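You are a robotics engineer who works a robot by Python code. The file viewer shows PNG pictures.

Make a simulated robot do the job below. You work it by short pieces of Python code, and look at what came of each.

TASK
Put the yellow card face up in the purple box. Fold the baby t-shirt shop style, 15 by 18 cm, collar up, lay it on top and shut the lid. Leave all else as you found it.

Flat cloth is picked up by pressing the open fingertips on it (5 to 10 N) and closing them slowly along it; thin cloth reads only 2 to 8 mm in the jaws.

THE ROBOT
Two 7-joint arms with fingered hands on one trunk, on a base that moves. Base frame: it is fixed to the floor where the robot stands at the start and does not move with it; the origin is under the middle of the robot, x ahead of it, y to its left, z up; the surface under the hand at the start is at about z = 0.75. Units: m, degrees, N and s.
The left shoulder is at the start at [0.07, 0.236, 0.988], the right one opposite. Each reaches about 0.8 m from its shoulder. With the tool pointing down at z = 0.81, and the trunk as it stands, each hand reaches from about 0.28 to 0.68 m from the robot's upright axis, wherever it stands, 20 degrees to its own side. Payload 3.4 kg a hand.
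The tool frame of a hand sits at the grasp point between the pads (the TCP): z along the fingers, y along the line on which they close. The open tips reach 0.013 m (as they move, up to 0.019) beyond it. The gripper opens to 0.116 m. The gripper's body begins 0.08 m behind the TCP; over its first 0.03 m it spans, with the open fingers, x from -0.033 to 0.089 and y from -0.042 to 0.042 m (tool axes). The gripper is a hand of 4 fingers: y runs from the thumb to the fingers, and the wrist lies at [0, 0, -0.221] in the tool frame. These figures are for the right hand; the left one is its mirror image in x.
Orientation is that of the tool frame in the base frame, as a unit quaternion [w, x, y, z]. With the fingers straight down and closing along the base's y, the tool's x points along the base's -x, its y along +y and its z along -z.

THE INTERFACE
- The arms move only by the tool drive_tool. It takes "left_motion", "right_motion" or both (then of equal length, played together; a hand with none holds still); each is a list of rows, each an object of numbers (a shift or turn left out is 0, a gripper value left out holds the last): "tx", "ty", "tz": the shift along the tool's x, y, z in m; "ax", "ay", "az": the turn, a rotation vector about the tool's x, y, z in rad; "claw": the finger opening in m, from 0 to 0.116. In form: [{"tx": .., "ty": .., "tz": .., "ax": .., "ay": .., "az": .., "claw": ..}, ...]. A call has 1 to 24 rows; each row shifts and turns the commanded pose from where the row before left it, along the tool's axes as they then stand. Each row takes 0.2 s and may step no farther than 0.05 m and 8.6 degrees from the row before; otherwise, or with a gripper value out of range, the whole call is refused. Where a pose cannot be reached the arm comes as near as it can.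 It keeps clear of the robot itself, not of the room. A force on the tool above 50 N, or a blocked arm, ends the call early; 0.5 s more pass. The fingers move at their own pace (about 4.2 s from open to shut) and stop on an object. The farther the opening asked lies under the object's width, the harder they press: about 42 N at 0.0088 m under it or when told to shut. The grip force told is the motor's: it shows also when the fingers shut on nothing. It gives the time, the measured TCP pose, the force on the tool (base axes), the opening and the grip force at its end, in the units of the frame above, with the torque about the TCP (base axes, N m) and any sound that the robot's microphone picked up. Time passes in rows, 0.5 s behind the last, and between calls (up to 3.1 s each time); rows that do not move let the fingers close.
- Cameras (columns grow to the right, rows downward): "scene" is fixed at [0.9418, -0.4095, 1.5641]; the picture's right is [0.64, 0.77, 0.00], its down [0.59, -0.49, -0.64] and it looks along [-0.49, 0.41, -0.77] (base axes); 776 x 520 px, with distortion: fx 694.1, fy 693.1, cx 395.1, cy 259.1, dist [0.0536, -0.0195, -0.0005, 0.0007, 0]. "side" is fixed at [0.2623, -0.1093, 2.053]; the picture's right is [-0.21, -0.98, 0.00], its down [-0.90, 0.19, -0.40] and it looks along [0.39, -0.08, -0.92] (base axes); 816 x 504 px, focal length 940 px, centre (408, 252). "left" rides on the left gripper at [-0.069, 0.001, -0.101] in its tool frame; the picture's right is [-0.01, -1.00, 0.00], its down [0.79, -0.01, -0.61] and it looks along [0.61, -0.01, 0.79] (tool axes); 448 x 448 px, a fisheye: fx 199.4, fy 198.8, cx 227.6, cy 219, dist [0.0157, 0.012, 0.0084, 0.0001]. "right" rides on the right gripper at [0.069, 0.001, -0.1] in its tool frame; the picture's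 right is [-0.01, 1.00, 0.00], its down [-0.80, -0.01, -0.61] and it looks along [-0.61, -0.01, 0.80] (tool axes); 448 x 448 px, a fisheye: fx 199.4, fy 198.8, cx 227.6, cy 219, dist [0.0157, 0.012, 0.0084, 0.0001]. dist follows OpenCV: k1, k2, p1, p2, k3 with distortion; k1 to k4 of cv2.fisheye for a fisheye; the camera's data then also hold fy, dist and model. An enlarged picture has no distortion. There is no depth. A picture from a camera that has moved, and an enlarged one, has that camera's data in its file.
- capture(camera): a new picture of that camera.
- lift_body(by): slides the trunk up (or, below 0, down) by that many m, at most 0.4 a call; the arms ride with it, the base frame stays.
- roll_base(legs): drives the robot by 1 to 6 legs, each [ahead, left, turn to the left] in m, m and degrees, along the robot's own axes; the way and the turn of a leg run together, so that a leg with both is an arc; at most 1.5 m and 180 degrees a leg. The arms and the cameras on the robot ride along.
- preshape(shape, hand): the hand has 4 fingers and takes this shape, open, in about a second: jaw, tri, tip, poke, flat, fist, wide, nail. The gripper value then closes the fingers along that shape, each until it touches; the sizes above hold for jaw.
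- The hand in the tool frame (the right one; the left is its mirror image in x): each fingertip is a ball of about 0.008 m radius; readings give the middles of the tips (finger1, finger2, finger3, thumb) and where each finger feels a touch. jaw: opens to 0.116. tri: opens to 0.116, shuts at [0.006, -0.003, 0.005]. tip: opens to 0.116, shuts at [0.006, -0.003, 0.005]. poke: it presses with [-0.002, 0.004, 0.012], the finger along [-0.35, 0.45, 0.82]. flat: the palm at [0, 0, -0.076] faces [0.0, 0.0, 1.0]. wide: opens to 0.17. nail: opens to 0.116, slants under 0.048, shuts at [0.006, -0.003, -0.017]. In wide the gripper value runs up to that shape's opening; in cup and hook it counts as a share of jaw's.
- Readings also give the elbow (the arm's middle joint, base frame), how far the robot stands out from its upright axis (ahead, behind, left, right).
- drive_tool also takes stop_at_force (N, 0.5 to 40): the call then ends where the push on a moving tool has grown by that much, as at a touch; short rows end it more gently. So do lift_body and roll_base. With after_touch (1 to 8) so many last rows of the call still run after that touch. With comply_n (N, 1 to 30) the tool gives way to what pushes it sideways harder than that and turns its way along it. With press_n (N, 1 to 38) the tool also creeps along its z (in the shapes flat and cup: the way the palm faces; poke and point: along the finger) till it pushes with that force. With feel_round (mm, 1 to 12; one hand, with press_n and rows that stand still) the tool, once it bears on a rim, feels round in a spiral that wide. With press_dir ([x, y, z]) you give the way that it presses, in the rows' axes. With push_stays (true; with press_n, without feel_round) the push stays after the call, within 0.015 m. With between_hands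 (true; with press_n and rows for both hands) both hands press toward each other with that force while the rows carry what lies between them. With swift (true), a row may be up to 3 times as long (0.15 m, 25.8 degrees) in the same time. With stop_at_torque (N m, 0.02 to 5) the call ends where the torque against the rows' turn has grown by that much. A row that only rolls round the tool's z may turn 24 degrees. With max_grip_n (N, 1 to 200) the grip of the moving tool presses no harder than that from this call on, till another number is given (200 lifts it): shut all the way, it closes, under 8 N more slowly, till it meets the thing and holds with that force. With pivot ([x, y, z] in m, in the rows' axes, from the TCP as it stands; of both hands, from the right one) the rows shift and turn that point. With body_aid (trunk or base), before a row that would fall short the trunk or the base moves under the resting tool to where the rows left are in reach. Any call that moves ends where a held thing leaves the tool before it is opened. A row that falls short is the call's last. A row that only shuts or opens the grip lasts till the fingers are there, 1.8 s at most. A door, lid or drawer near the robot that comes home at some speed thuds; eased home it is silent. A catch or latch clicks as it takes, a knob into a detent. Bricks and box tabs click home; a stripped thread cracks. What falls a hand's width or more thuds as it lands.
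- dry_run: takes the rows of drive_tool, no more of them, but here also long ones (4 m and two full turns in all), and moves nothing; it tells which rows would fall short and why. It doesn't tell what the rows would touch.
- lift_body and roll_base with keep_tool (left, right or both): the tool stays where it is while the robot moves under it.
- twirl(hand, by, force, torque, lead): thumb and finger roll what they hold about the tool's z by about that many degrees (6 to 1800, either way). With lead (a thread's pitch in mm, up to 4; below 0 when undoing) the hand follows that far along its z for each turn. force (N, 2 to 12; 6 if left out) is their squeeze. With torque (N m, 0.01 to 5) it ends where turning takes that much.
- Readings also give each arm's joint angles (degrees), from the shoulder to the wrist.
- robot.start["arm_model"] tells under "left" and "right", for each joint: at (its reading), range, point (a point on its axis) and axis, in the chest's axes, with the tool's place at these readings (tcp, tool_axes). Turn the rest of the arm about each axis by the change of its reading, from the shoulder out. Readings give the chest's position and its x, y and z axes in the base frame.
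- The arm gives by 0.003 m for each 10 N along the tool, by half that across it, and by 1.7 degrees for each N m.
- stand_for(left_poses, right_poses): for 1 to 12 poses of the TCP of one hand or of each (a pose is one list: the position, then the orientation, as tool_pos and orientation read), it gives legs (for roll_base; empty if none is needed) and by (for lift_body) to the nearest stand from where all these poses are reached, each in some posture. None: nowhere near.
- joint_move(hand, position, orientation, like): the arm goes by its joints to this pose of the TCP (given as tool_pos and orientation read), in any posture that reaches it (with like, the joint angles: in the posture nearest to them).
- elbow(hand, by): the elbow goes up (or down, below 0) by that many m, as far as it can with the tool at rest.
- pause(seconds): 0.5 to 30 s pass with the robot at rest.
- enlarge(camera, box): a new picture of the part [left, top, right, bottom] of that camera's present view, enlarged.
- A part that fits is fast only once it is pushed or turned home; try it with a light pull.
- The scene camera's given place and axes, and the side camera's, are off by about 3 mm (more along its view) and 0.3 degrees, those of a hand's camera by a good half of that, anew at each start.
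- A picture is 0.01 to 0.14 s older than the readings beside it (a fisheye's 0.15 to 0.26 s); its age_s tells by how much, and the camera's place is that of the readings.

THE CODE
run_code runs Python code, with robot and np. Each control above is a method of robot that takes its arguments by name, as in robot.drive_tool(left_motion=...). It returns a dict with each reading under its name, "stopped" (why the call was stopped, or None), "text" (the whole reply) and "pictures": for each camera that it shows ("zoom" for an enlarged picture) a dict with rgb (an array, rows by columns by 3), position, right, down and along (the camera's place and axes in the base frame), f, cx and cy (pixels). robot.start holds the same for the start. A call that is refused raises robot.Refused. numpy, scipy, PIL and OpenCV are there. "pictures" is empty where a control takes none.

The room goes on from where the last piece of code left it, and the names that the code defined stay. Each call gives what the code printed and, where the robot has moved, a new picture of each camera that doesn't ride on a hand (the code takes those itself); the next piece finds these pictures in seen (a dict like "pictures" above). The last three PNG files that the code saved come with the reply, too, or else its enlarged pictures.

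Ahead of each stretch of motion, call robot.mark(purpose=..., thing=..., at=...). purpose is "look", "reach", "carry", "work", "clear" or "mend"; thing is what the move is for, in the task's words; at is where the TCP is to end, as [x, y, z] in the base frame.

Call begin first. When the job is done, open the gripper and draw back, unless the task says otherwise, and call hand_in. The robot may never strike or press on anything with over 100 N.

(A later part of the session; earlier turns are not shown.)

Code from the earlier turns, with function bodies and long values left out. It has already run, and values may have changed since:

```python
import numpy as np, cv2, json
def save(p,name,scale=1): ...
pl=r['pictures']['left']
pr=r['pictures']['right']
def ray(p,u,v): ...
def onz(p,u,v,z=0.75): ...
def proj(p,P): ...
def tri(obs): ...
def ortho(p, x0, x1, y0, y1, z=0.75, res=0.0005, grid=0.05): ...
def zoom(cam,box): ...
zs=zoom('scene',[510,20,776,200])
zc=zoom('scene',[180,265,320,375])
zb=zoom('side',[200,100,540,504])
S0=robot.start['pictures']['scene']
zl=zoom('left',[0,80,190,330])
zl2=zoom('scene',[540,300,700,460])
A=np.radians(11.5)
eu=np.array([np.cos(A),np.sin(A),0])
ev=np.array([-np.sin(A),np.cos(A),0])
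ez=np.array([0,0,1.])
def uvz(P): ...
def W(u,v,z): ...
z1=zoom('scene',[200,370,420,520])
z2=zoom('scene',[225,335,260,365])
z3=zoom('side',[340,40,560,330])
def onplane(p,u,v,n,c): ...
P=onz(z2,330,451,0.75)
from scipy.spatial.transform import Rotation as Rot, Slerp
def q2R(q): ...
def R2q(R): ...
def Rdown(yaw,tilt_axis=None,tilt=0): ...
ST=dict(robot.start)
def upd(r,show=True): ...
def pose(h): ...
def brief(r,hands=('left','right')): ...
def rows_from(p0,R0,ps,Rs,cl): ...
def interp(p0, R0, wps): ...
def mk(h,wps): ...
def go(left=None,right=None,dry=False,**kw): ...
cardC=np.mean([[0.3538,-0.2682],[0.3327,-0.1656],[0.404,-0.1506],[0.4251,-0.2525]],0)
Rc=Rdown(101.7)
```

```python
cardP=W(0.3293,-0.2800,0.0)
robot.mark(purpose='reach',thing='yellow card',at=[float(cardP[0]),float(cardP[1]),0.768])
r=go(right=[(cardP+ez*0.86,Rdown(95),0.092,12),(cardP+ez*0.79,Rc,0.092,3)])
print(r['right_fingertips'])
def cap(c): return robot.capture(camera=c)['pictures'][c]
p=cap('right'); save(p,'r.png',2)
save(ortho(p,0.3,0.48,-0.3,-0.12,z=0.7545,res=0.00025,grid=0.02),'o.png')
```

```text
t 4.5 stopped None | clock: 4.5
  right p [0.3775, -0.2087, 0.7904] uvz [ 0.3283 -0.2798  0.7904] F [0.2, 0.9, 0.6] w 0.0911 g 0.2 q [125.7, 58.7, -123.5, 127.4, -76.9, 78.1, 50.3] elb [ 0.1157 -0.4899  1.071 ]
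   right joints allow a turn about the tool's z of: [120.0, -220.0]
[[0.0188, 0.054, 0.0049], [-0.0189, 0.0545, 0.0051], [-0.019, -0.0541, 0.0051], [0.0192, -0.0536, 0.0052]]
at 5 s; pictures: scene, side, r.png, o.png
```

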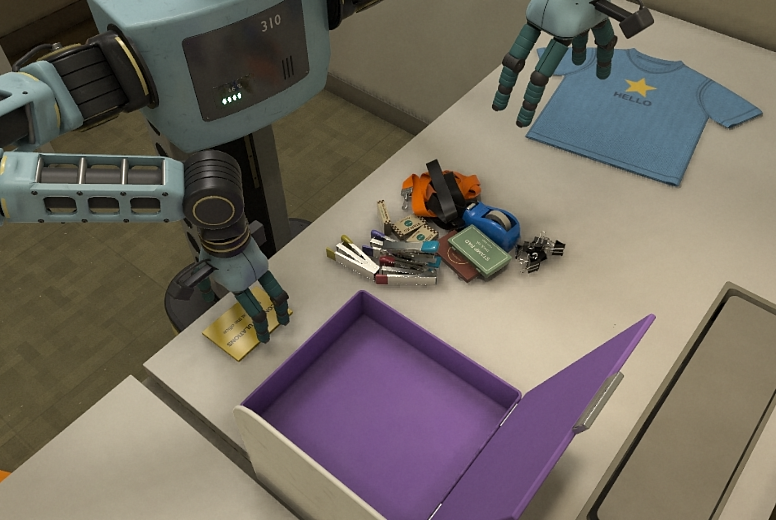

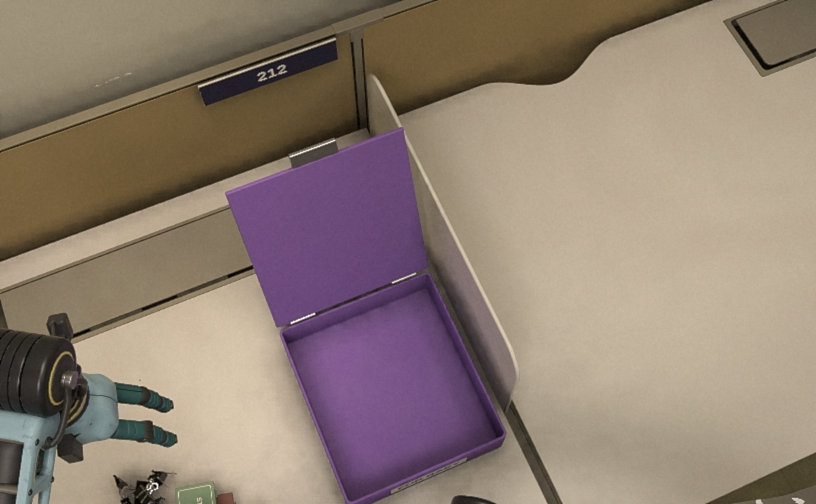

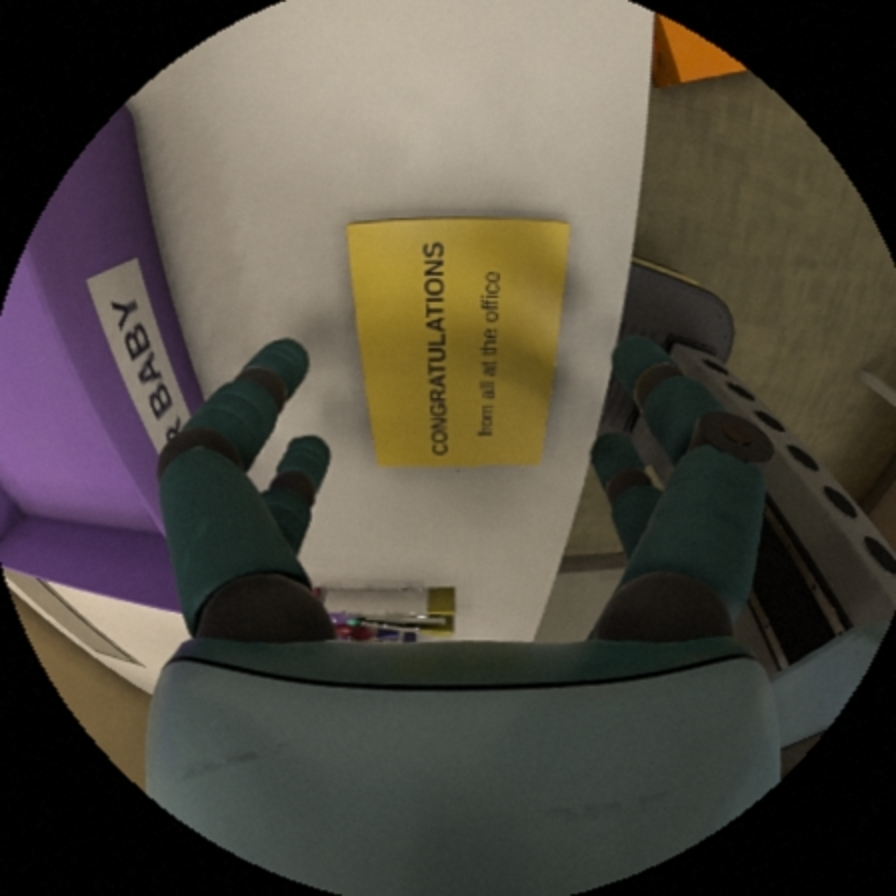

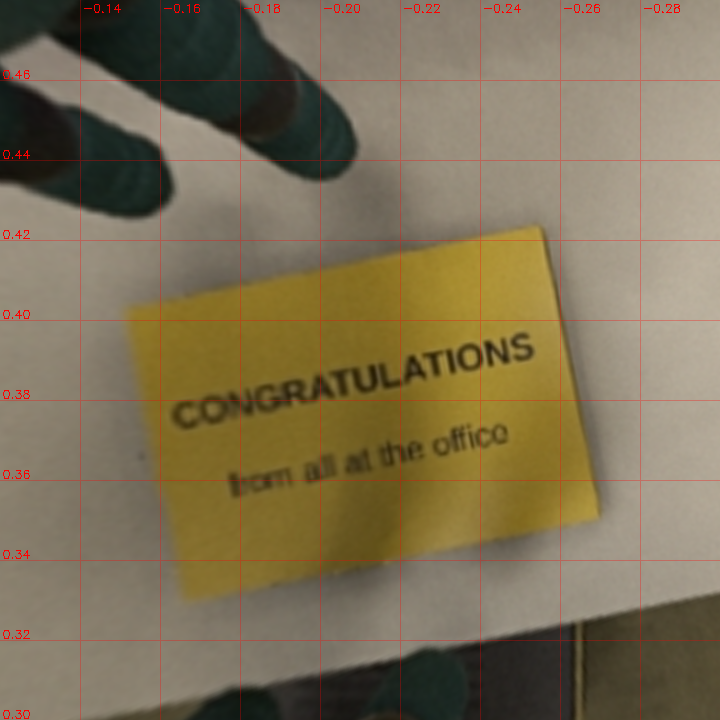

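```python
cardP=np.array([0.3770,-0.2100,0])
Rc=Rdown(101.2)
r=go(right=[(cardP+ez*0.769,Rc,0.085,2),(cardP+ez*0.759,Rc,0.085,5)],stop_at_force=3)
print(r['right_fingertips'])
```

```text
t 7.1 stopped stopped in row 7 (right hand): the force on the tool changed by as much as was asked; the commanded pose now lies on the row's line, as far along as the tool got | clock: 7.1
  right p [0.3774, -0.2098, 0.7629] uvz [ 0.328  -0.2808  0.7629] F [-0.5, 0.8, 0.4] w 0.085 g 0.1 q [122.4, 58.9, -125.4, 128.2, -81.8, 74.7, 52.1] elb [ 0.1194 -0.4917  1.061 ]
   right joints allow a turn about the tool's z of: [120.0, -220.0]
   stopped in row 7 (right hand): the force on the tool changed by as much as was asked; the commanded pose now lies on the row's line, as far along as the tool got
[[0.0188, 0.0501, 0.0037], [-0.019, 0.0502, 0.0036], [-0.0193, -0.0502, 0.0046], [0.0187, -0.0514, 0.0052]]
at 7 s; pictures: scene, side
```

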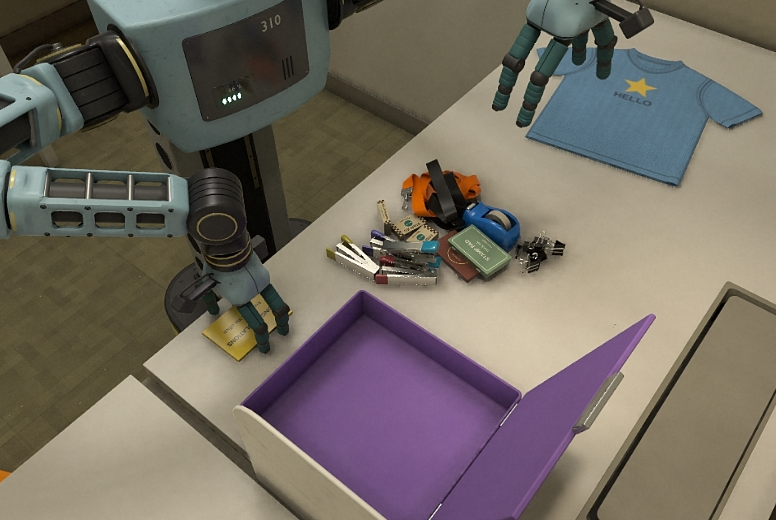

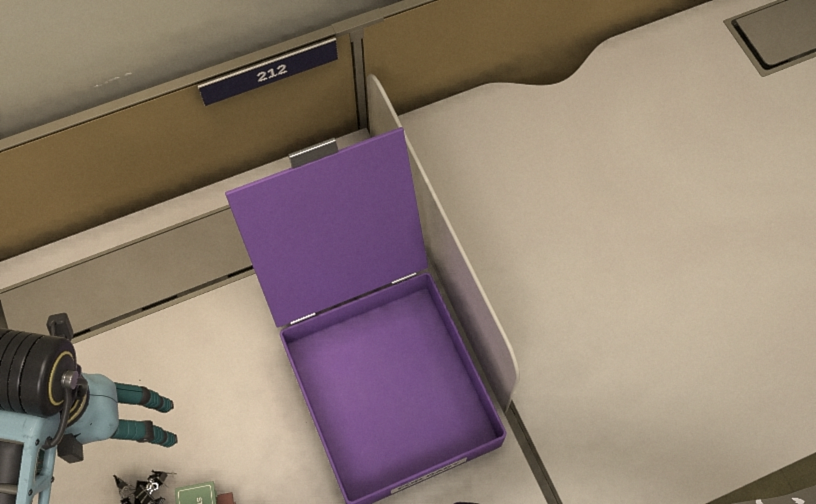

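```python
r=brief(robot.drive_tool(right_motion=[{'claw':0.060},{},{}],press_n=3,max_grip_n=8),['right'])
print(r['text'])
p=cap('right'); save(p,'r.png',2)
```

```text
t 8.7 stopped None | clock: 8.7
  right p [0.3774, -0.2097, 0.7652] uvz [ 0.328  -0.2807  0.7652] F [-0.8, 0.0, 5.4] w 0.0652 g 5.0 q [122.5, 59.0, -125.2, 128.2, -81.6, 74.9, 52.0] elb [ 0.1194 -0.4917  1.061 ]
   right_touch: [[0.0187, 0.0366, 0.0105], [-0.0186, 0.0369, 0.0101], [-0.0188, -0.0373, 0.0101], [0.0187, -0.0371, 0.01]]
   right joints allow a turn about the tool's z of: [120.0, -220.0]
clock: 8.7
left_tool_pos: [0.5478, 0.154, 1.0789]
left_orientation: [-0.002, -0.001, 1.0, 0.0]
left_wrist_force: [-0.9, 0.3, -0.3]
left_mean force: [-0.65, 0.36, -0.46]
left_wrist_torque: [-0.06, -0.13, 0.0]
left_width: 0.1159
left_finger_force: 0.1
left_shape: jaw
left_fingertips: [[-0.0192, 0.0659, 0.0052], [0.0184, 0.0658, 0.0049], [0.0195, -0.0662, 0.0046], [-0.0192, -0.0662, 0.0048]]
left_joint angles: [130.3, 3.8, -120.2, 26.2, -48.8, 115.2, -69.0]
left_elbow: [0.289, 0.229, 1.155]
right_tool_pos: [0.3774, -0.2097, 0.7652]
right_orientation: [-0.002, 0.772, -0.635, 0.003]
right_wrist_force: [-0.8, 0.0, 5.4]
right_mean force: [-1.2, 0.64, 4.72]
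right_wrist_torque: [-0.11, 0.05, -0.02]
right_width: 0.0652
right_finger_force: 5.0
right_shape: jaw
right_fingertips: [[0.0187, 0.0407, 0.0048], [-0.0187, 0.0403, 0.0052], [-0.0193, -0.0396, 0.0047], [0.0195, -0.0407, 0.0046]]
right_touch: [[0.0187, 0.0366, 0.0105], [-0.0186, 0.0369, 0.0101], [-0.0188, -0.0373, 0.0101], [0.0187, -0.0371, 0.01]]
right_joint angles: [122.5, 59.0, -125.2, 128.2, -81.6, 74.9, 52.0]
right_elbow: [0.215, -0.458, 1.061]
right joints allow a turn about the tool's z of: [120.0, -220.0]
trunk travel left (down, up): [-0.495, 0.445]
robot x, y, heading: [-0.0003, -0.0021, -0.1]
stands out: [0.64, 0.26, 0.3, 0.53]
chest position: [0.0022, -0.0006, 0.9885]
chest axes: [[1.0, 0.0, -0.0022], [0.0, 1.0, 0.0006], [0.0022, -0.0006, 1.0]]
at 9 s; pictures: scene, side, r.png
```

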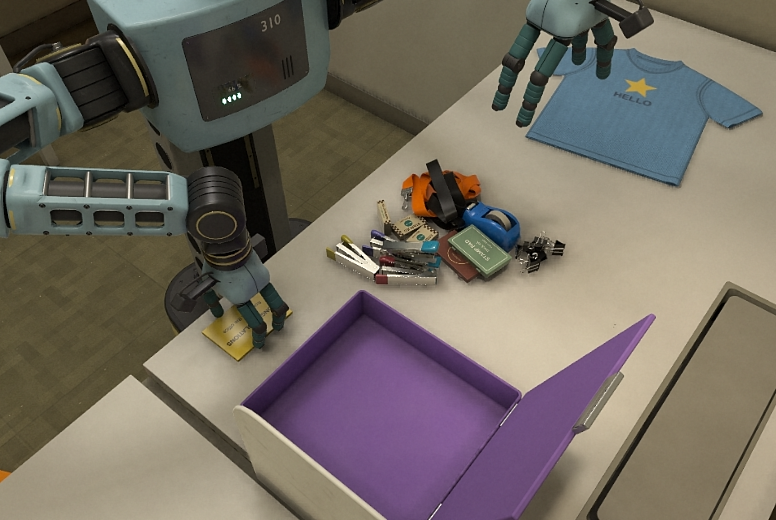

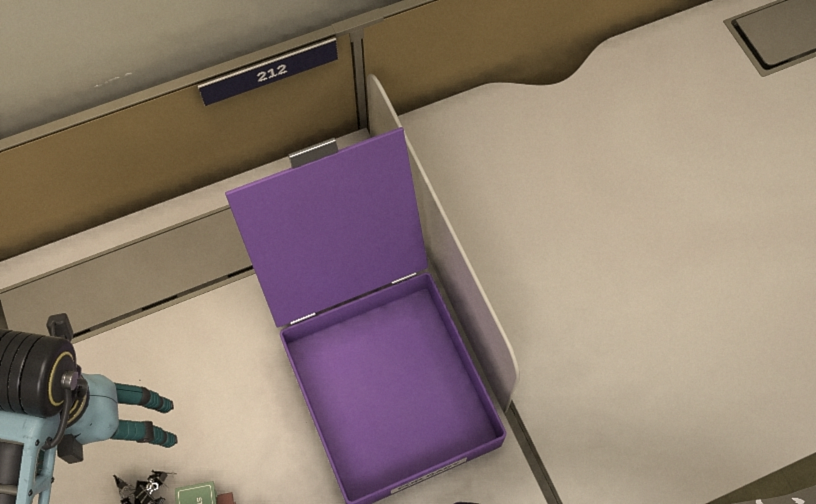

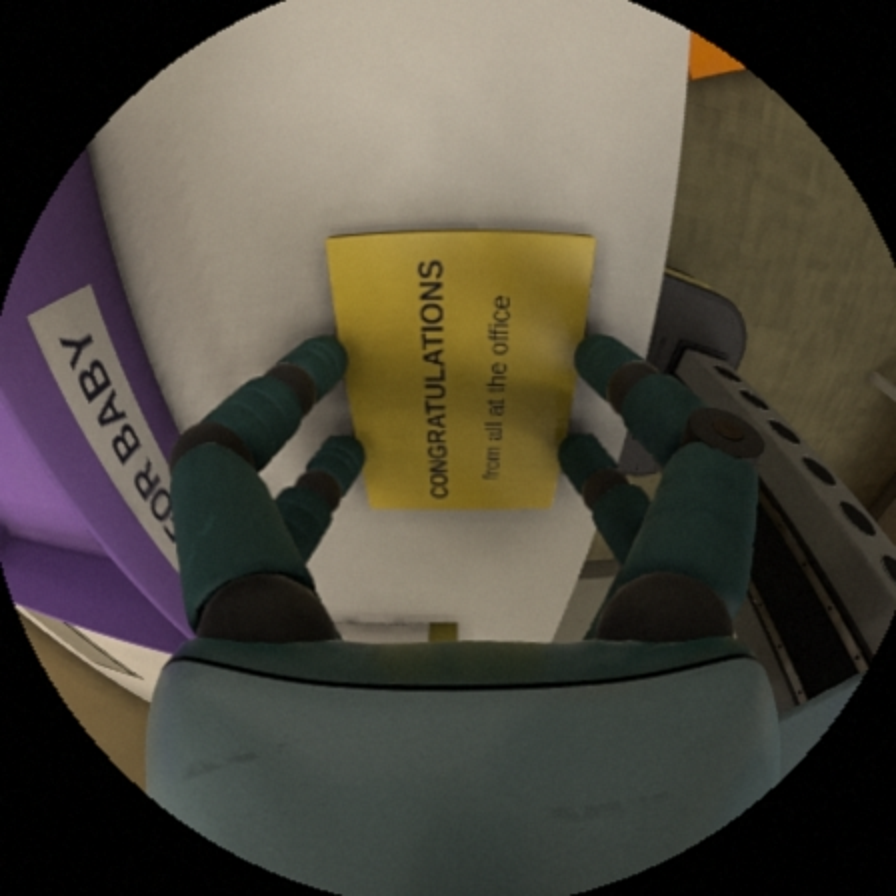

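```python
robot.mark(purpose='mend',thing='yellow card',at=[0.3774,-0.2097,0.7622])
p0,R0=pose('right')
r=go(right=[(p0,Rc,0.077,1),([p0[0],p0[1],0.7622],Rc,0.077,1),(None,None,0.077,1)])
print(r['right_fingertips'],r.get('right_touch'))
r=brief(robot.drive_tool(right_motion=[{'claw':0.068},{},{}],max_grip_n=4),['right'])
print(r['right_fingertips'],r.get('right_touch'))
```

```text
t 10.4 stopped None | clock: 10.4
  right p [0.3777, -0.2095, 0.7642] uvz [ 0.3283 -0.2806  0.7642] F [2.0, 1.2, 11.1] w 0.0799 g 0.0 q [122.0, 58.6, -124.9, 127.1, -80.3, 75.2, 50.9] elb [ 0.1215 -0.4911  1.061 ]
   right_touch: [[0.0187, 0.0522, 0.0098], [-0.0183, 0.0516, 0.0105], -, -]
   right joints allow a turn about the tool's z of: [120.0, -220.0]
[[0.0193, 0.0514, 0.0038], [-0.0191, 0.0524, 0.0034], [-0.0181, -0.0467, 0.0046], [0.0182, -0.0469, 0.0052]] [[0.0187, 0.0522, 0.0098], [-0.0183, 0.0516, 0.0105], None, None]
t 12.5 stopped None | clock: 12.5
  right p [0.3753, -0.2097, 0.7648] uvz [ 0.326  -0.2803  0.7648] F [-4.8, -0.6, 13.3] w 0.0677 g 0.1 q [122.0, 58.6, -124.9, 127.1, -80.1, 75.4, 50.9] elb [ 0.1206 -0.4909  1.061 ]
   right_touch: [[0.019, 0.0425, 0.0103], [-0.0186, 0.0421, 0.0104], -, -]
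   right joints allow a turn about the tool's z of: [120.0, -220.0]
[[0.0186, 0.0418, 0.0036], [-0.0189, 0.0423, 0.0039], [-0.0193, -0.0419, 0.0048], [0.0195, -0.0421, 0.0057]] [[0.019, 0.0425, 0.0103], [-0.0186, 0.0421, 0.0104], None, None]
at 12 s; pictures: scene, side
```

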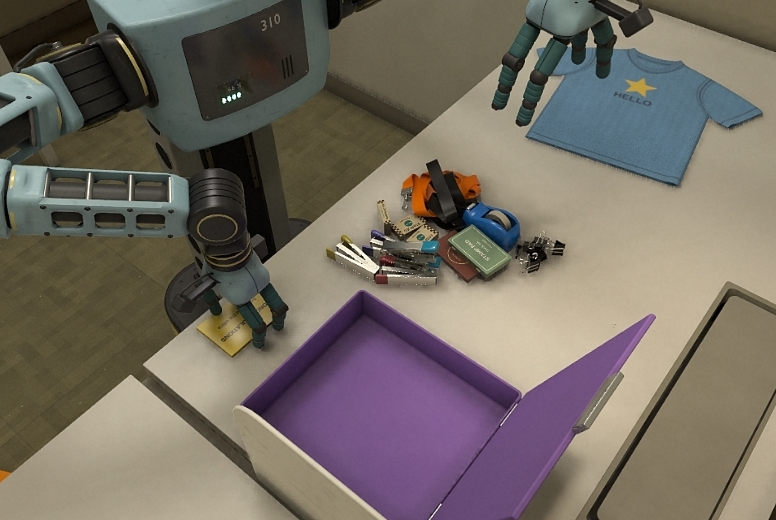

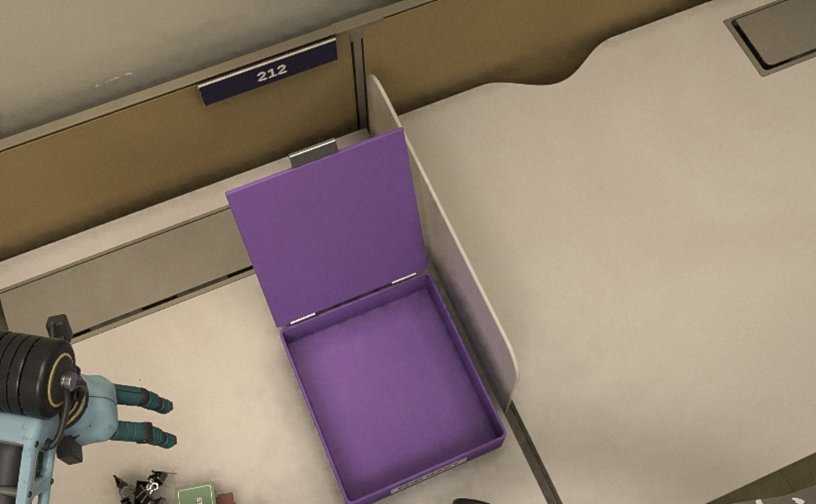

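```python
p=cap('right'); save(p,'r.png',2)
save(ortho(p,0.3,0.48,-0.3,-0.12,z=0.7545,res=0.00025,grid=0.02),'o.png')
save(zoom('scene',[180,275,300,365]),'z.png')
```

```text
at 12 s; pictures: r.png, o.png, z.png
```

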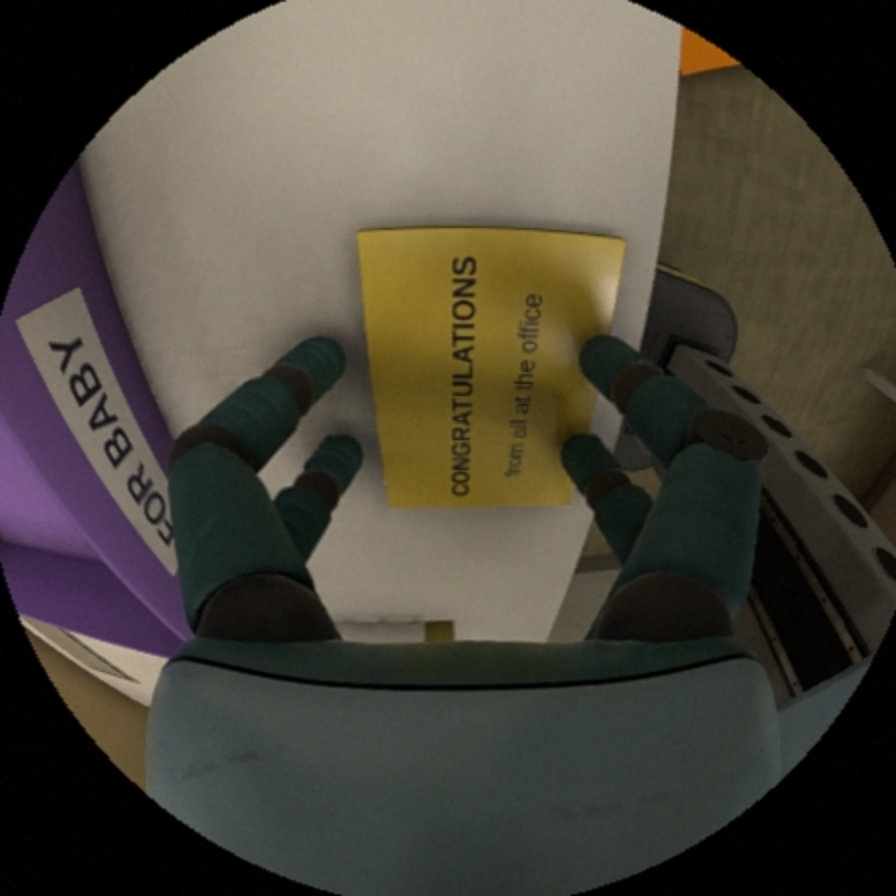

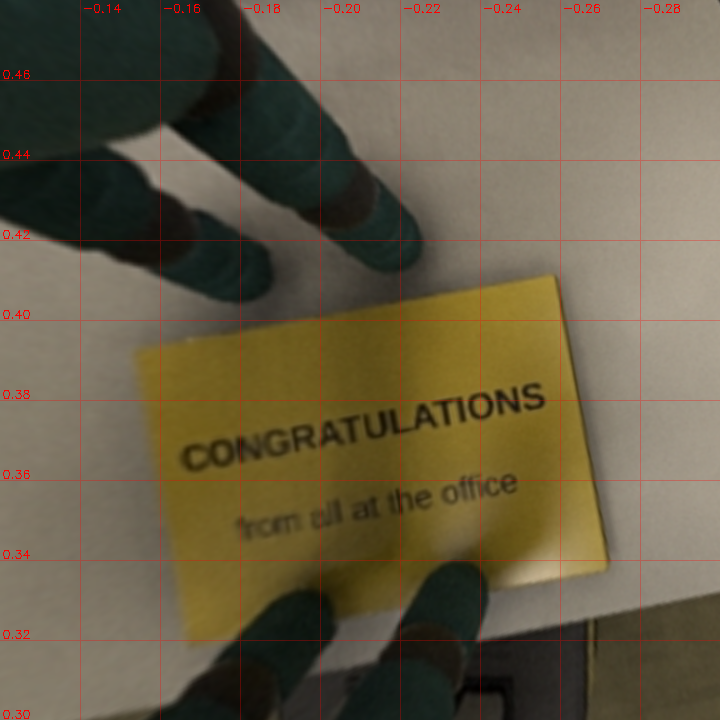

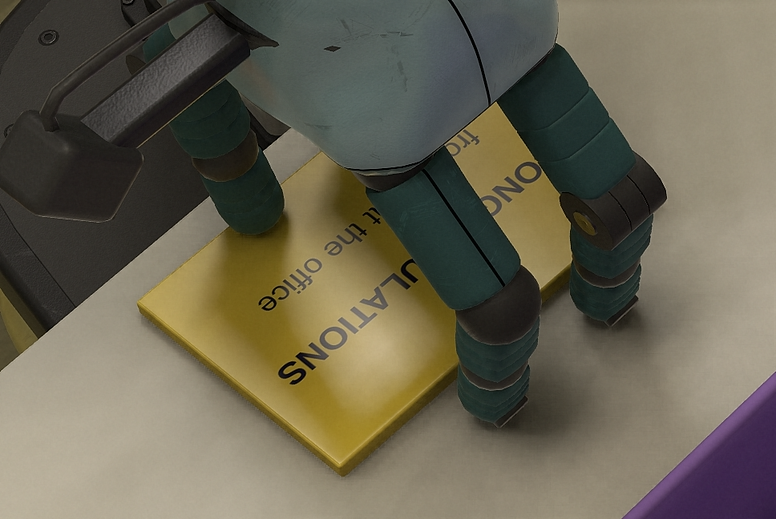

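```python
cardP=np.array([0.3655,-0.2127,0]); Rc=Rdown(100.1)
robot.mark(purpose='mend',thing='yellow card',at=[0.3655,-0.2127,0.7622])
p0,R0=pose('right')
r=go(right=[([p0[0],p0[1],0.773],R0,None,2),(cardP+ez*0.773,Rc,0.083,3),(cardP+ez*0.7622,Rc,0.083,3)])
print(r['right_fingertips'])
p=cap('right'); save(p,'r.png',2)
```

```text
t 14.7 stopped None | clock: 14.7
  right p [0.3678, -0.2132, 0.7616] uvz [ 0.3179 -0.2822  0.7616] F [0.0, -1.2, 12.6] w 0.0828 g 0.1 q [122.4, 61.4, -125.5, 130.8, -83.5, 75.0, 53.7] elb [ 0.1101 -0.4969  1.056 ]
   right_touch: [[0.0196, 0.0502, 0.0115], [-0.0189, 0.0501, 0.0112], [-0.0196, -0.0553, 0.0122], [0.0183, -0.0536, 0.0115]]
   right joints allow a turn about the tool's z of: [120.0, -220.0]
[[0.0193, 0.0497, 0.0044], [-0.0194, 0.0496, 0.0038], [-0.0191, -0.0498, 0.0055], [0.0185, -0.0496, 0.0052]]
at 15 s; pictures: scene, side, r.png
```

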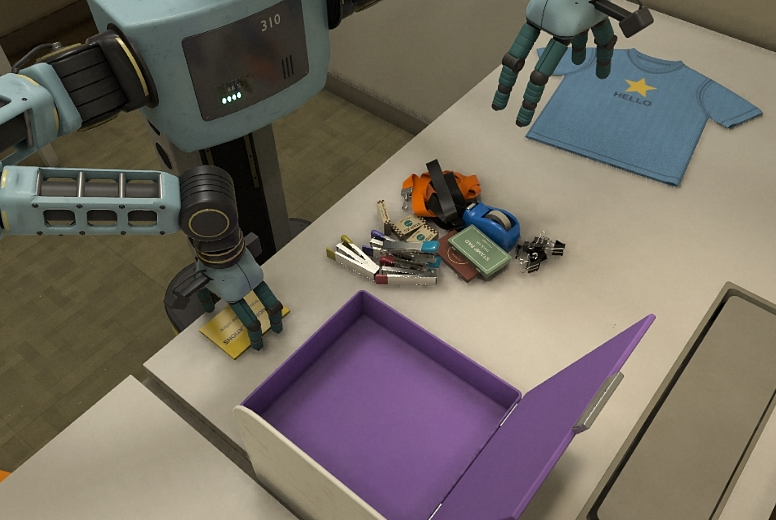

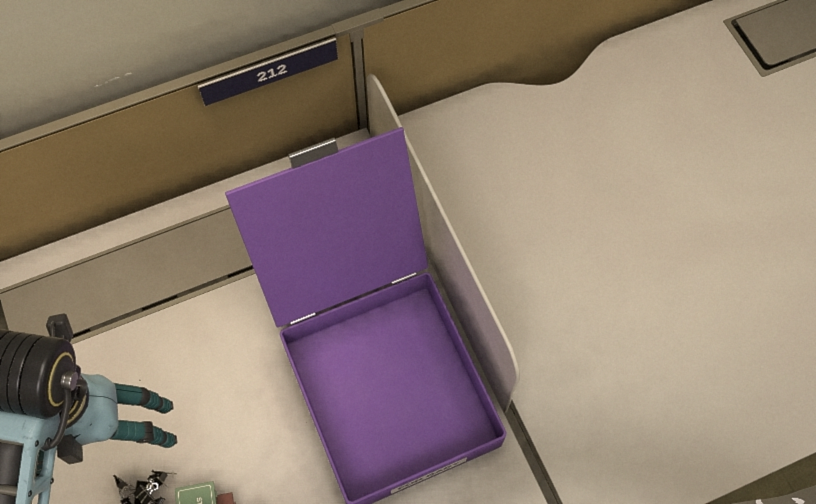

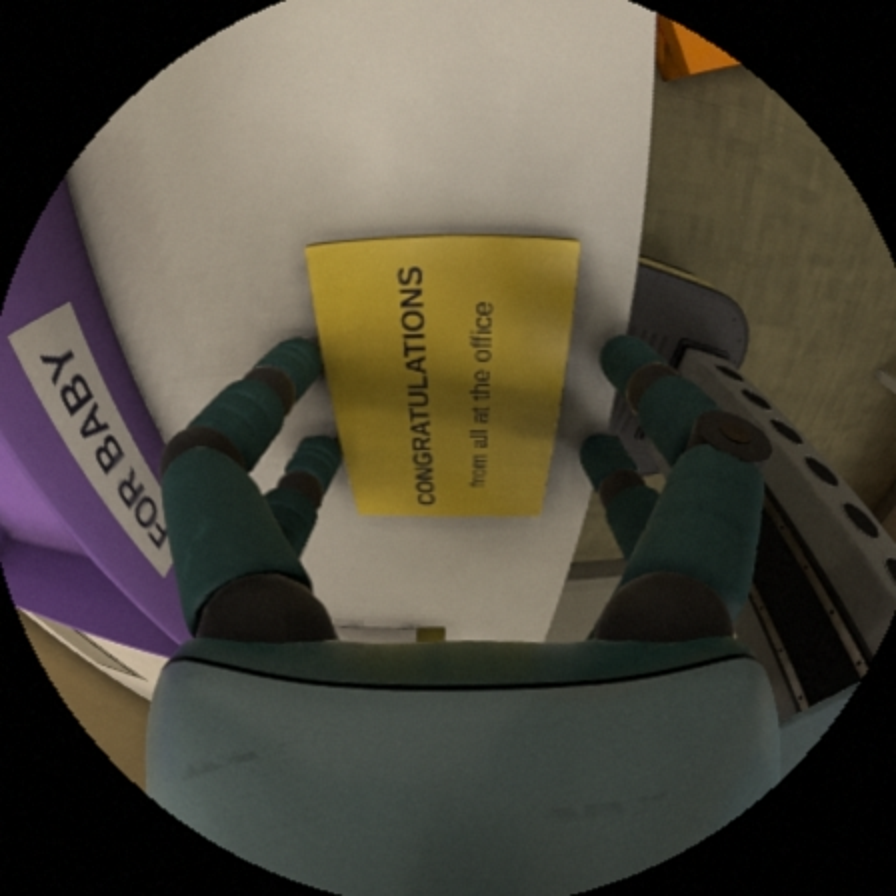

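```python
save(ortho(p,0.3,0.48,-0.3,-0.12,z=0.7545,res=0.00025,grid=0.02),'o.png')
save(zoom('scene',[180,275,300,365]),'z.png')
save(zoom('right',[140,150,240,250]),'z2.png')
print(ST['text'])
```

```text
clock: 14.7
left_tool_pos: [0.5474, 0.1542, 1.079]
left_orientation: [-0.001, -0.001, 1.0, 0.0]
left_wrist_force: [-0.1, -0.3, -0.6]
left_wrist_torque: [0.04, 0.01, 0.0]
left_width: 0.1159
left_finger_force: 0.0
left_shape: jaw
left_fingertips: [[-0.0192, 0.0659, 0.0052], [0.0184, 0.0658, 0.0049], [0.0195, -0.0662, 0.0046], [-0.0192, -0.0662, 0.0048]]
left_joint angles: [130.3, 3.8, -120.2, 26.2, -48.8, 115.2, -69.1]
left_elbow: [0.289, 0.229, 1.155]
right_tool_pos: [0.3678, -0.2132, 0.7616]
right_orientation: [-0.006, 0.767, -0.641, 0.005]
right_wrist_force: [0.0, -1.2, 12.6]
right_wrist_torque: [-0.11, 0.16, -0.01]
right_width: 0.0828
right_finger_force: 0.1
right_shape: jaw
right_fingertips: [[0.0193, 0.0497, 0.0044], [-0.0194, 0.0496, 0.0038], [-0.0191, -0.0498, 0.0055], [0.0185, -0.0496, 0.0052]]
right_touch: [[0.0196, 0.0502, 0.0115], [-0.0189, 0.0501, 0.0112], [-0.0196, -0.0553, 0.0122], [0.0183, -0.0536, 0.0115]]
right_joint angles: [122.4, 61.4, -125.5, 130.8, -83.5, 75.0, 53.7]
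right_elbow: [0.207, -0.465, 1.056]
right joints allow a turn about the tool's z of: [120.0, -220.0]
trunk travel left (down, up): [-0.495, 0.445]
robot x, y, heading: [-0.0003, -0.0021, -0.1]
stands out: [0.64, 0.26, 0.3, 0.54]
chest position: [0.0017, -0.0005, 0.9886]
chest axes: [[1.0, -0.0001, -0.0017], [0.0001, 1.0, 0.0004], [0.0017, -0.0004, 1.0]]
at 15 s; pictures: o.png, z.png, z2.png
```

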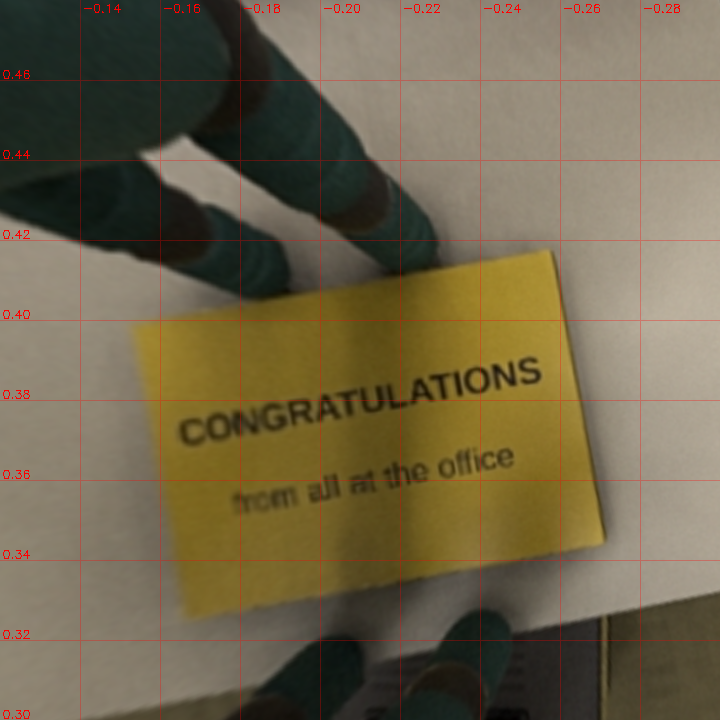

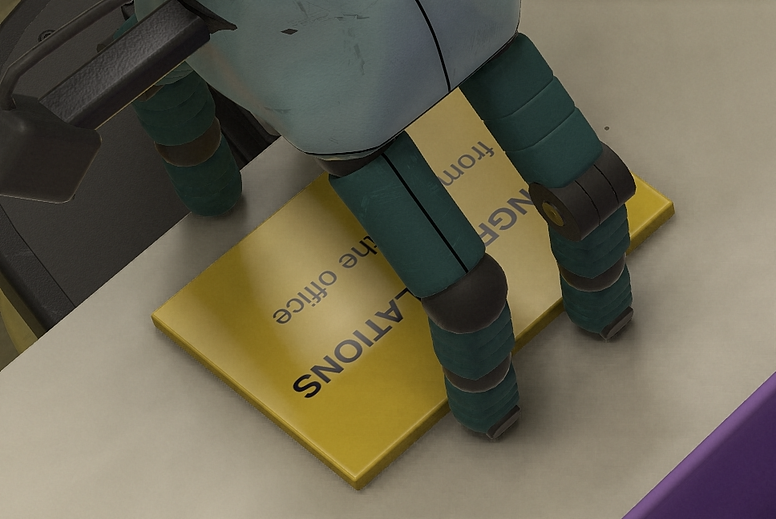

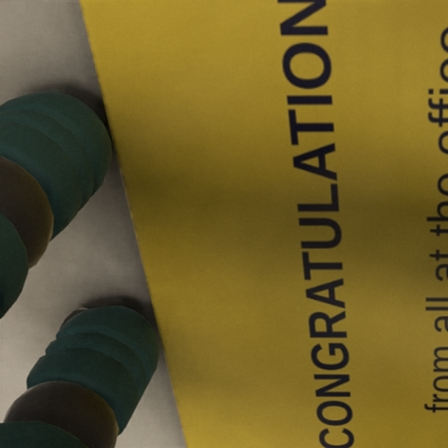

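```python
r=brief(robot.drive_tool(right_motion=[{'tz':-0.0015,'claw':0.078},{'claw':0.074},{'claw':0.0705},{},{}],max_grip_n=6),['right'])
print(r['right_fingertips'])
```

```text
t 15.8 stopped None | clock: 15.8
  right p [0.366, -0.2131, 0.7625] uvz [ 0.3162 -0.2818  0.7625] F [-5.4, -1.0, 10.3] w 0.0727 g 6.3 q [122.6, 61.6, -125.5, 131.1, -83.6, 75.2, 53.8] elb [ 0.109  -0.4977  1.056 ]
   right_touch: [[0.0162, 0.0477, 0.012], [-0.0212, 0.0495, 0.0117], [-0.0188, -0.045, 0.0133], [0.0175, -0.0463, 0.0131]]
   right joints allow a turn about the tool's z of: [120.0, -220.0]
[[0.0193, 0.0468, 0.0053], [-0.0192, 0.0465, 0.0049], [-0.019, -0.0415, 0.0046], [0.0197, -0.0428, 0.0051]]
at 16 s; pictures: scene, side
```

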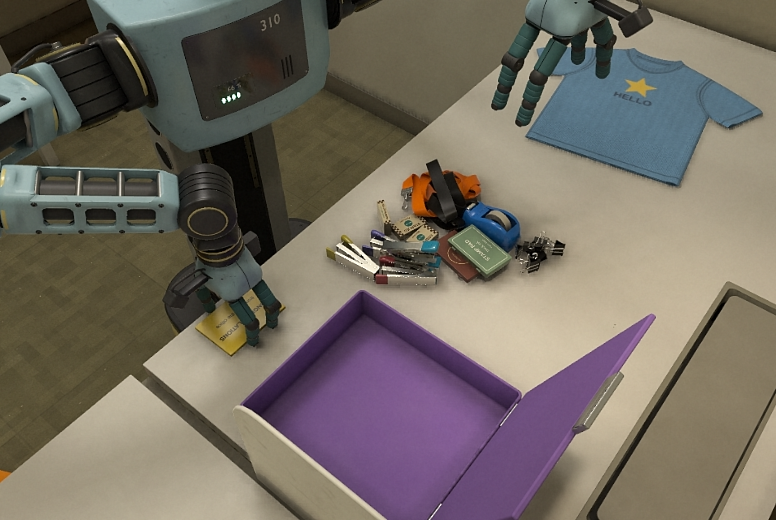

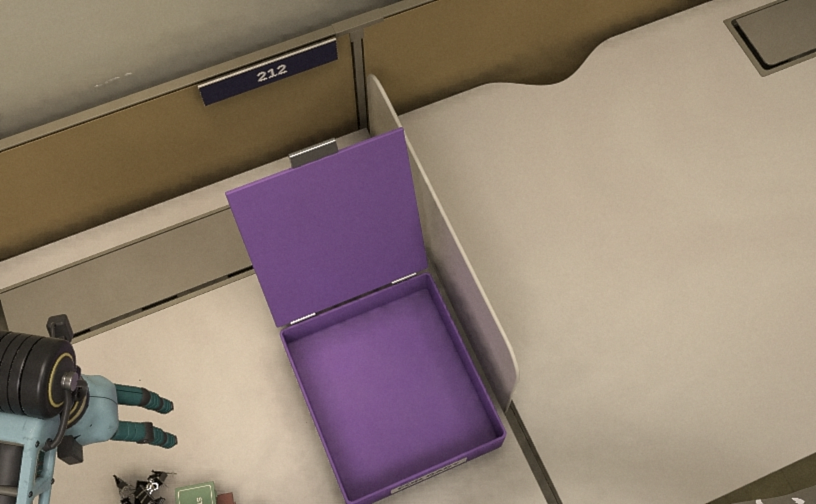

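```python
boxC=W(0.571,-0.279,0)
robot.mark(purpose='carry',thing='yellow card',at=[float(boxC[0]),float(boxC[1]),0.767])
r=brief(robot.drive_tool(right_motion=[{'tz':-0.0015},{'tz':-0.002},{'tz':-0.004},{'tz':-0.006},{'tz':-0.008}]),['right'])
print(r['right_fingertips'])
p=cap('right'); save(p,'r.png',2)
save(zoom('scene',[180,275,300,365]),'z.png')
```

```text
t 17.2 stopped stopped in row 5 (right hand): the held thing left the tool; the commanded pose is now the measured one | clock: 17.2
  right p [0.3678, -0.2131, 0.7801] uvz [ 0.3179 -0.2821  0.7801] F [0.5, 0.0, -0.2] w 0.0691 g 0.1 q [124.3, 62.2, -123.5, 131.2, -81.0, 77.6, 53.3] elb [ 0.1048 -0.4979  1.059 ]
   right joints allow a turn about the tool's z of: [120.0, -220.0]
   stopped in row 5 (right hand): the held thing left the tool; the commanded pose is now the measured one
[[0.0191, 0.0428, 0.0048], [-0.0189, 0.0417, 0.0052], [-0.0194, -0.0427, 0.0055], [0.0197, -0.0428, 0.0051]]
at 17 s; pictures: scene, side, r.png, z.png
```

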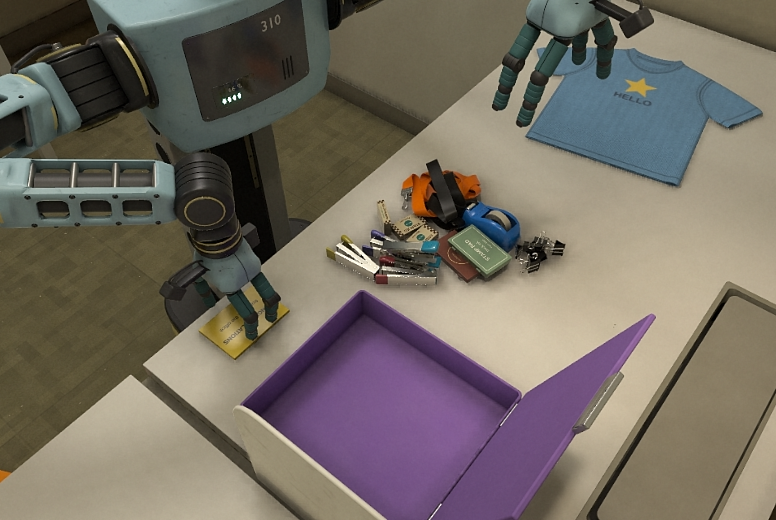

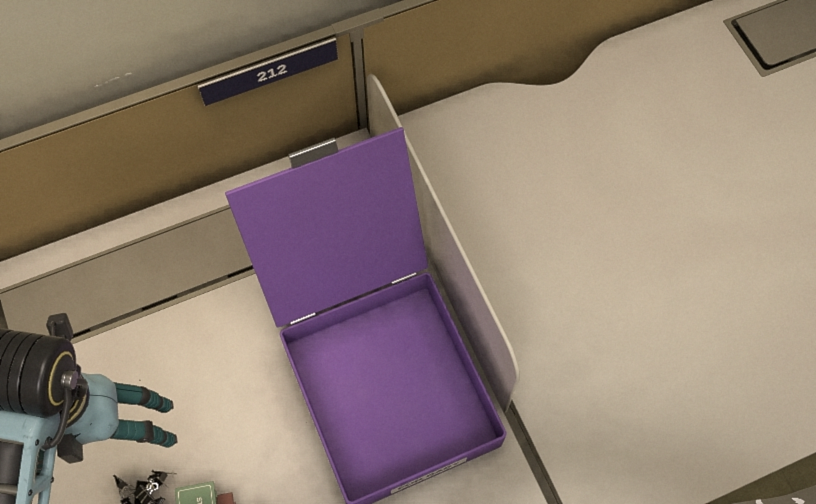

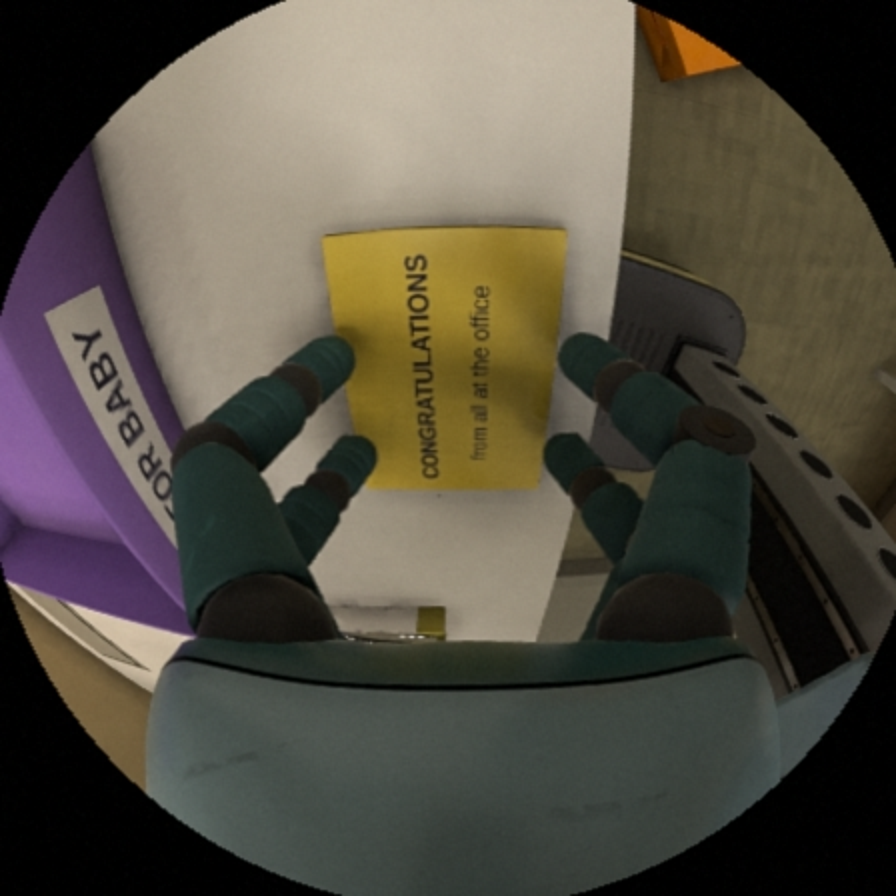

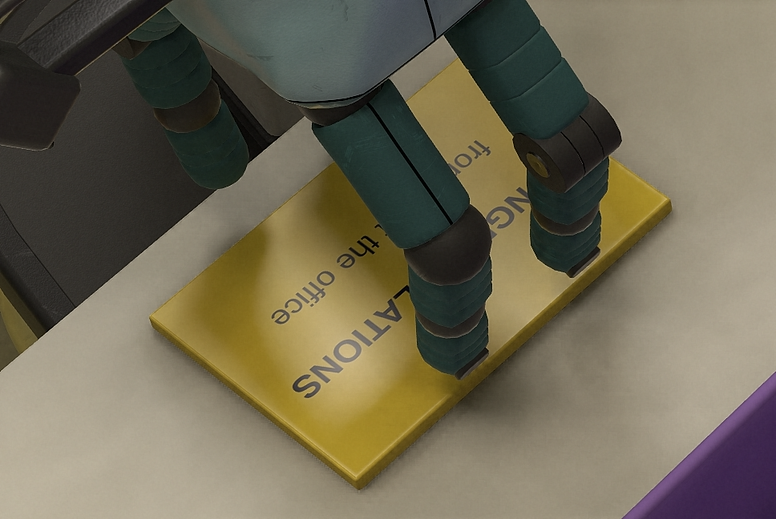

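```python
def card_fit(p,z,c0,half=0.09,res=0.00025):
    im=ortho(p,c0[0]-half,c0[0]+half,c0[1]-half,c0[1]+half,z=z,res=res,grid=0)
    hsv=cv2.cvtColor(im,cv2.COLOR_RGB2HSV)
    m=((hsv[...,0]>17)&(hsv[...,0]<35)&(hsv[...,1]>115)&(hsv[...,2]>70)).astype(np.uint8)
    m=cv2.morphologyEx(m,cv2.MORPH_OPEN,np.ones((7,7)))
    cs,_=cv2.findContours(m,cv2.RETR_EXTERNAL,cv2.CHAIN_APPROX_NONE); c=max(cs,key=cv2.contourArea)
    b=cv2.boxPoints(cv2.minAreaRect(c))
    cv2.polylines(im,[b.astype(np.int32)],True,(255,0,0),1)
    P=np.stack([c0[0]+half-b[:,1]*res,c0[1]+half-b[:,0]*res,np.full(4,z)],1)
    return P,im
P,im=card_fit(p,0.7547,[0.37,-0.21]); save(im,'o.png')
print([uvz(x) for x in P],uvz(P.mean(0)))
for uv in [(634,30),(625,150),(617,250),(560,540),(540,630)]: print('edge',uvz(onz(p,uv[0]/2,uv[1]/2,0.75)))
go(right=[(W(0.323,-0.257,0.7667),Rdown(100),0.044,2),(W(0.2925,-0.31,0.7667),Rdown(11.5),0.044,12),(W(0.2375,-0.31,0.785),None,0.085,3),(W(0.2375,-0.31,0.758),None,0.085,3)],dry=True)
```

```text
[array([ 0.3609, -0.2257,  0.7547]), array([ 0.3601, -0.3361,  0.7547]), array([ 0.2826, -0.3355,  0.7547]), array([ 0.2833, -0.2252,  0.7547])] [ 0.3217 -0.2806  0.7547]
edge [ 0.2622 -0.4011  0.75  ]
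edge [ 0.2636 -0.3619  0.75  ]
edge [ 0.2634 -0.3284  0.75  ]
edge [ 0.2651 -0.1802  0.75  ]
edge [ 0.2611 -0.0664  0.75  ]
right hand would fall short: row 17 (row 17: joint 4 at its end (1 is at the shoulder); short by 0.011 m and 0.0 degrees; the last pose is in reach with the trunk moved by -0.1 m; with body_aid the robot looks for a place from which the rows are in reach)
right fingertips at the last pose, as now bent (base frame): [[0.267, -0.219, 0.753], [0.304, -0.212, 0.753], [0.321, -0.294, 0.753], [0.284, -0.302, 0.753]]
at 17 s; pictures: scene, side, o.png
```

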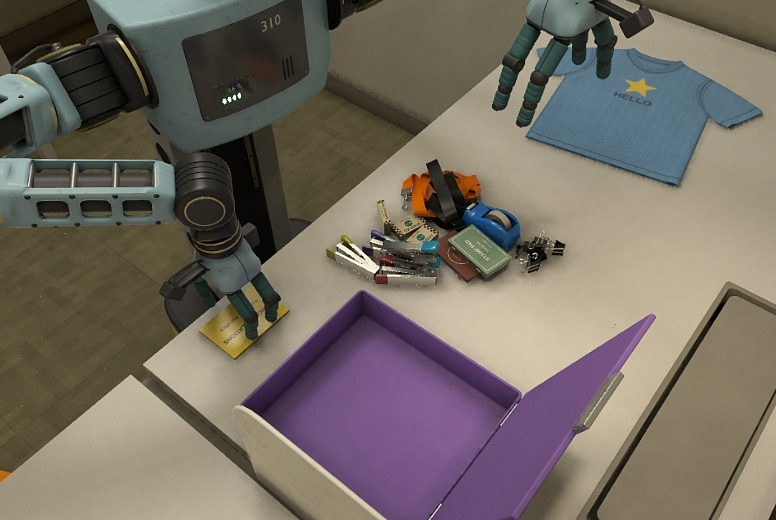

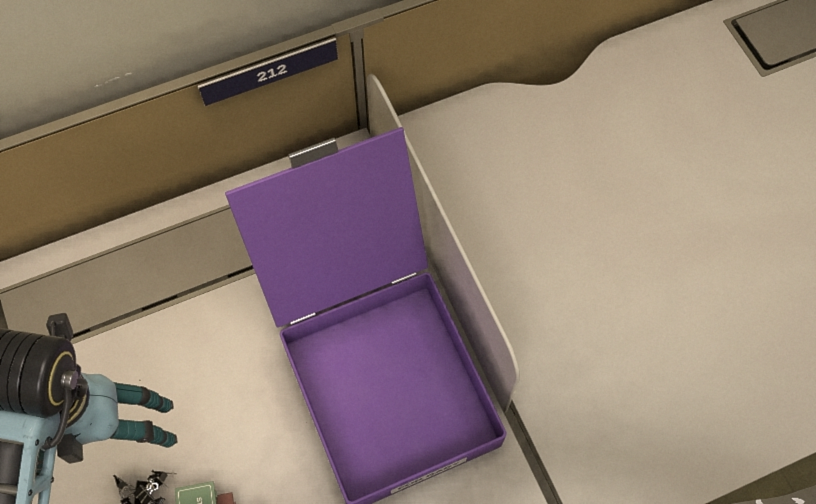

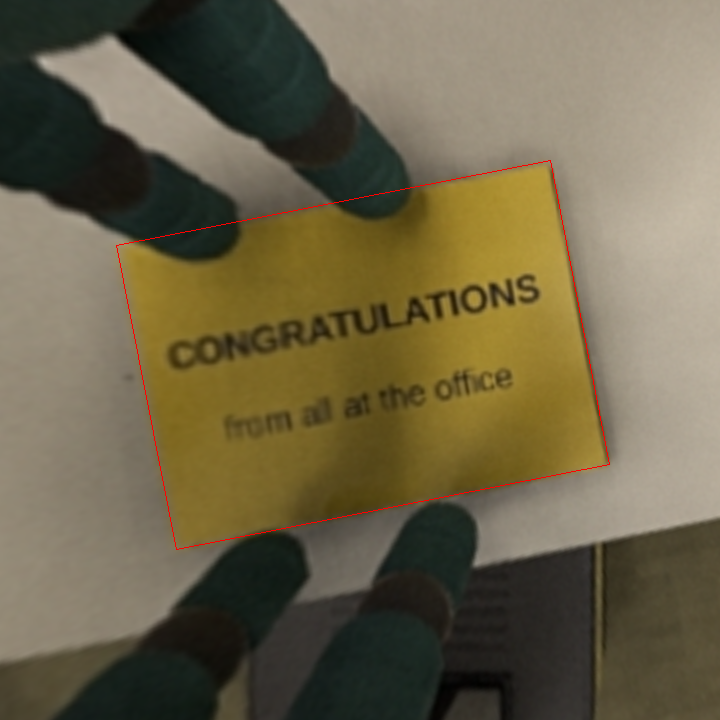

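```python
Pon=W(0.3217,-0.2566,0.0)
robot.mark(purpose='reach',thing='yellow card',at=[float(Pon[0]),float(Pon[1]),0.767])
r=brief(robot.lift_body(by=0.15,keep_tool='both'))
go(right=[(W(0.323,-0.257,0.7667),Rdown(101),0.044,2),(W(0.2925,-0.30,0.7667),Rdown(11.5),0.044,12),(W(0.2375,-0.30,0.785),None,0.085,3),(W(0.2375,-0.30,0.758),None,0.085,3)],dry=True)
```

```text
t 19.9 stopped None | clock: 19.9
  left p [0.5476, 0.1544, 1.0782] uvz [0.5674 0.0421 1.0782] F [-0.2, -0.2, -0.2] w 0.1159 g 0.0 q [128.4, 21.8, -123.6, 68.9, -51.3, 89.0, -53.8] elb [0.3431 0.2517 1.288 ]
  right p [0.368, -0.2127, 0.7797] uvz [ 0.3182 -0.2818  0.7797] F [-0.2, 1.4, 0.5] w 0.0706 g 0.1 q [104.7, 54.0, -133.8, 124.2, -102.7, 58.5, 60.5] elb [ 0.1533 -0.4853  1.163 ]
every row is in reach
right fingertips at the last pose, as now bent (base frame): [[0.265, -0.209, 0.754], [0.302, -0.201, 0.753], [0.319, -0.285, 0.753], [0.282, -0.293, 0.753]]
at 20 s; pictures: scene, side
```

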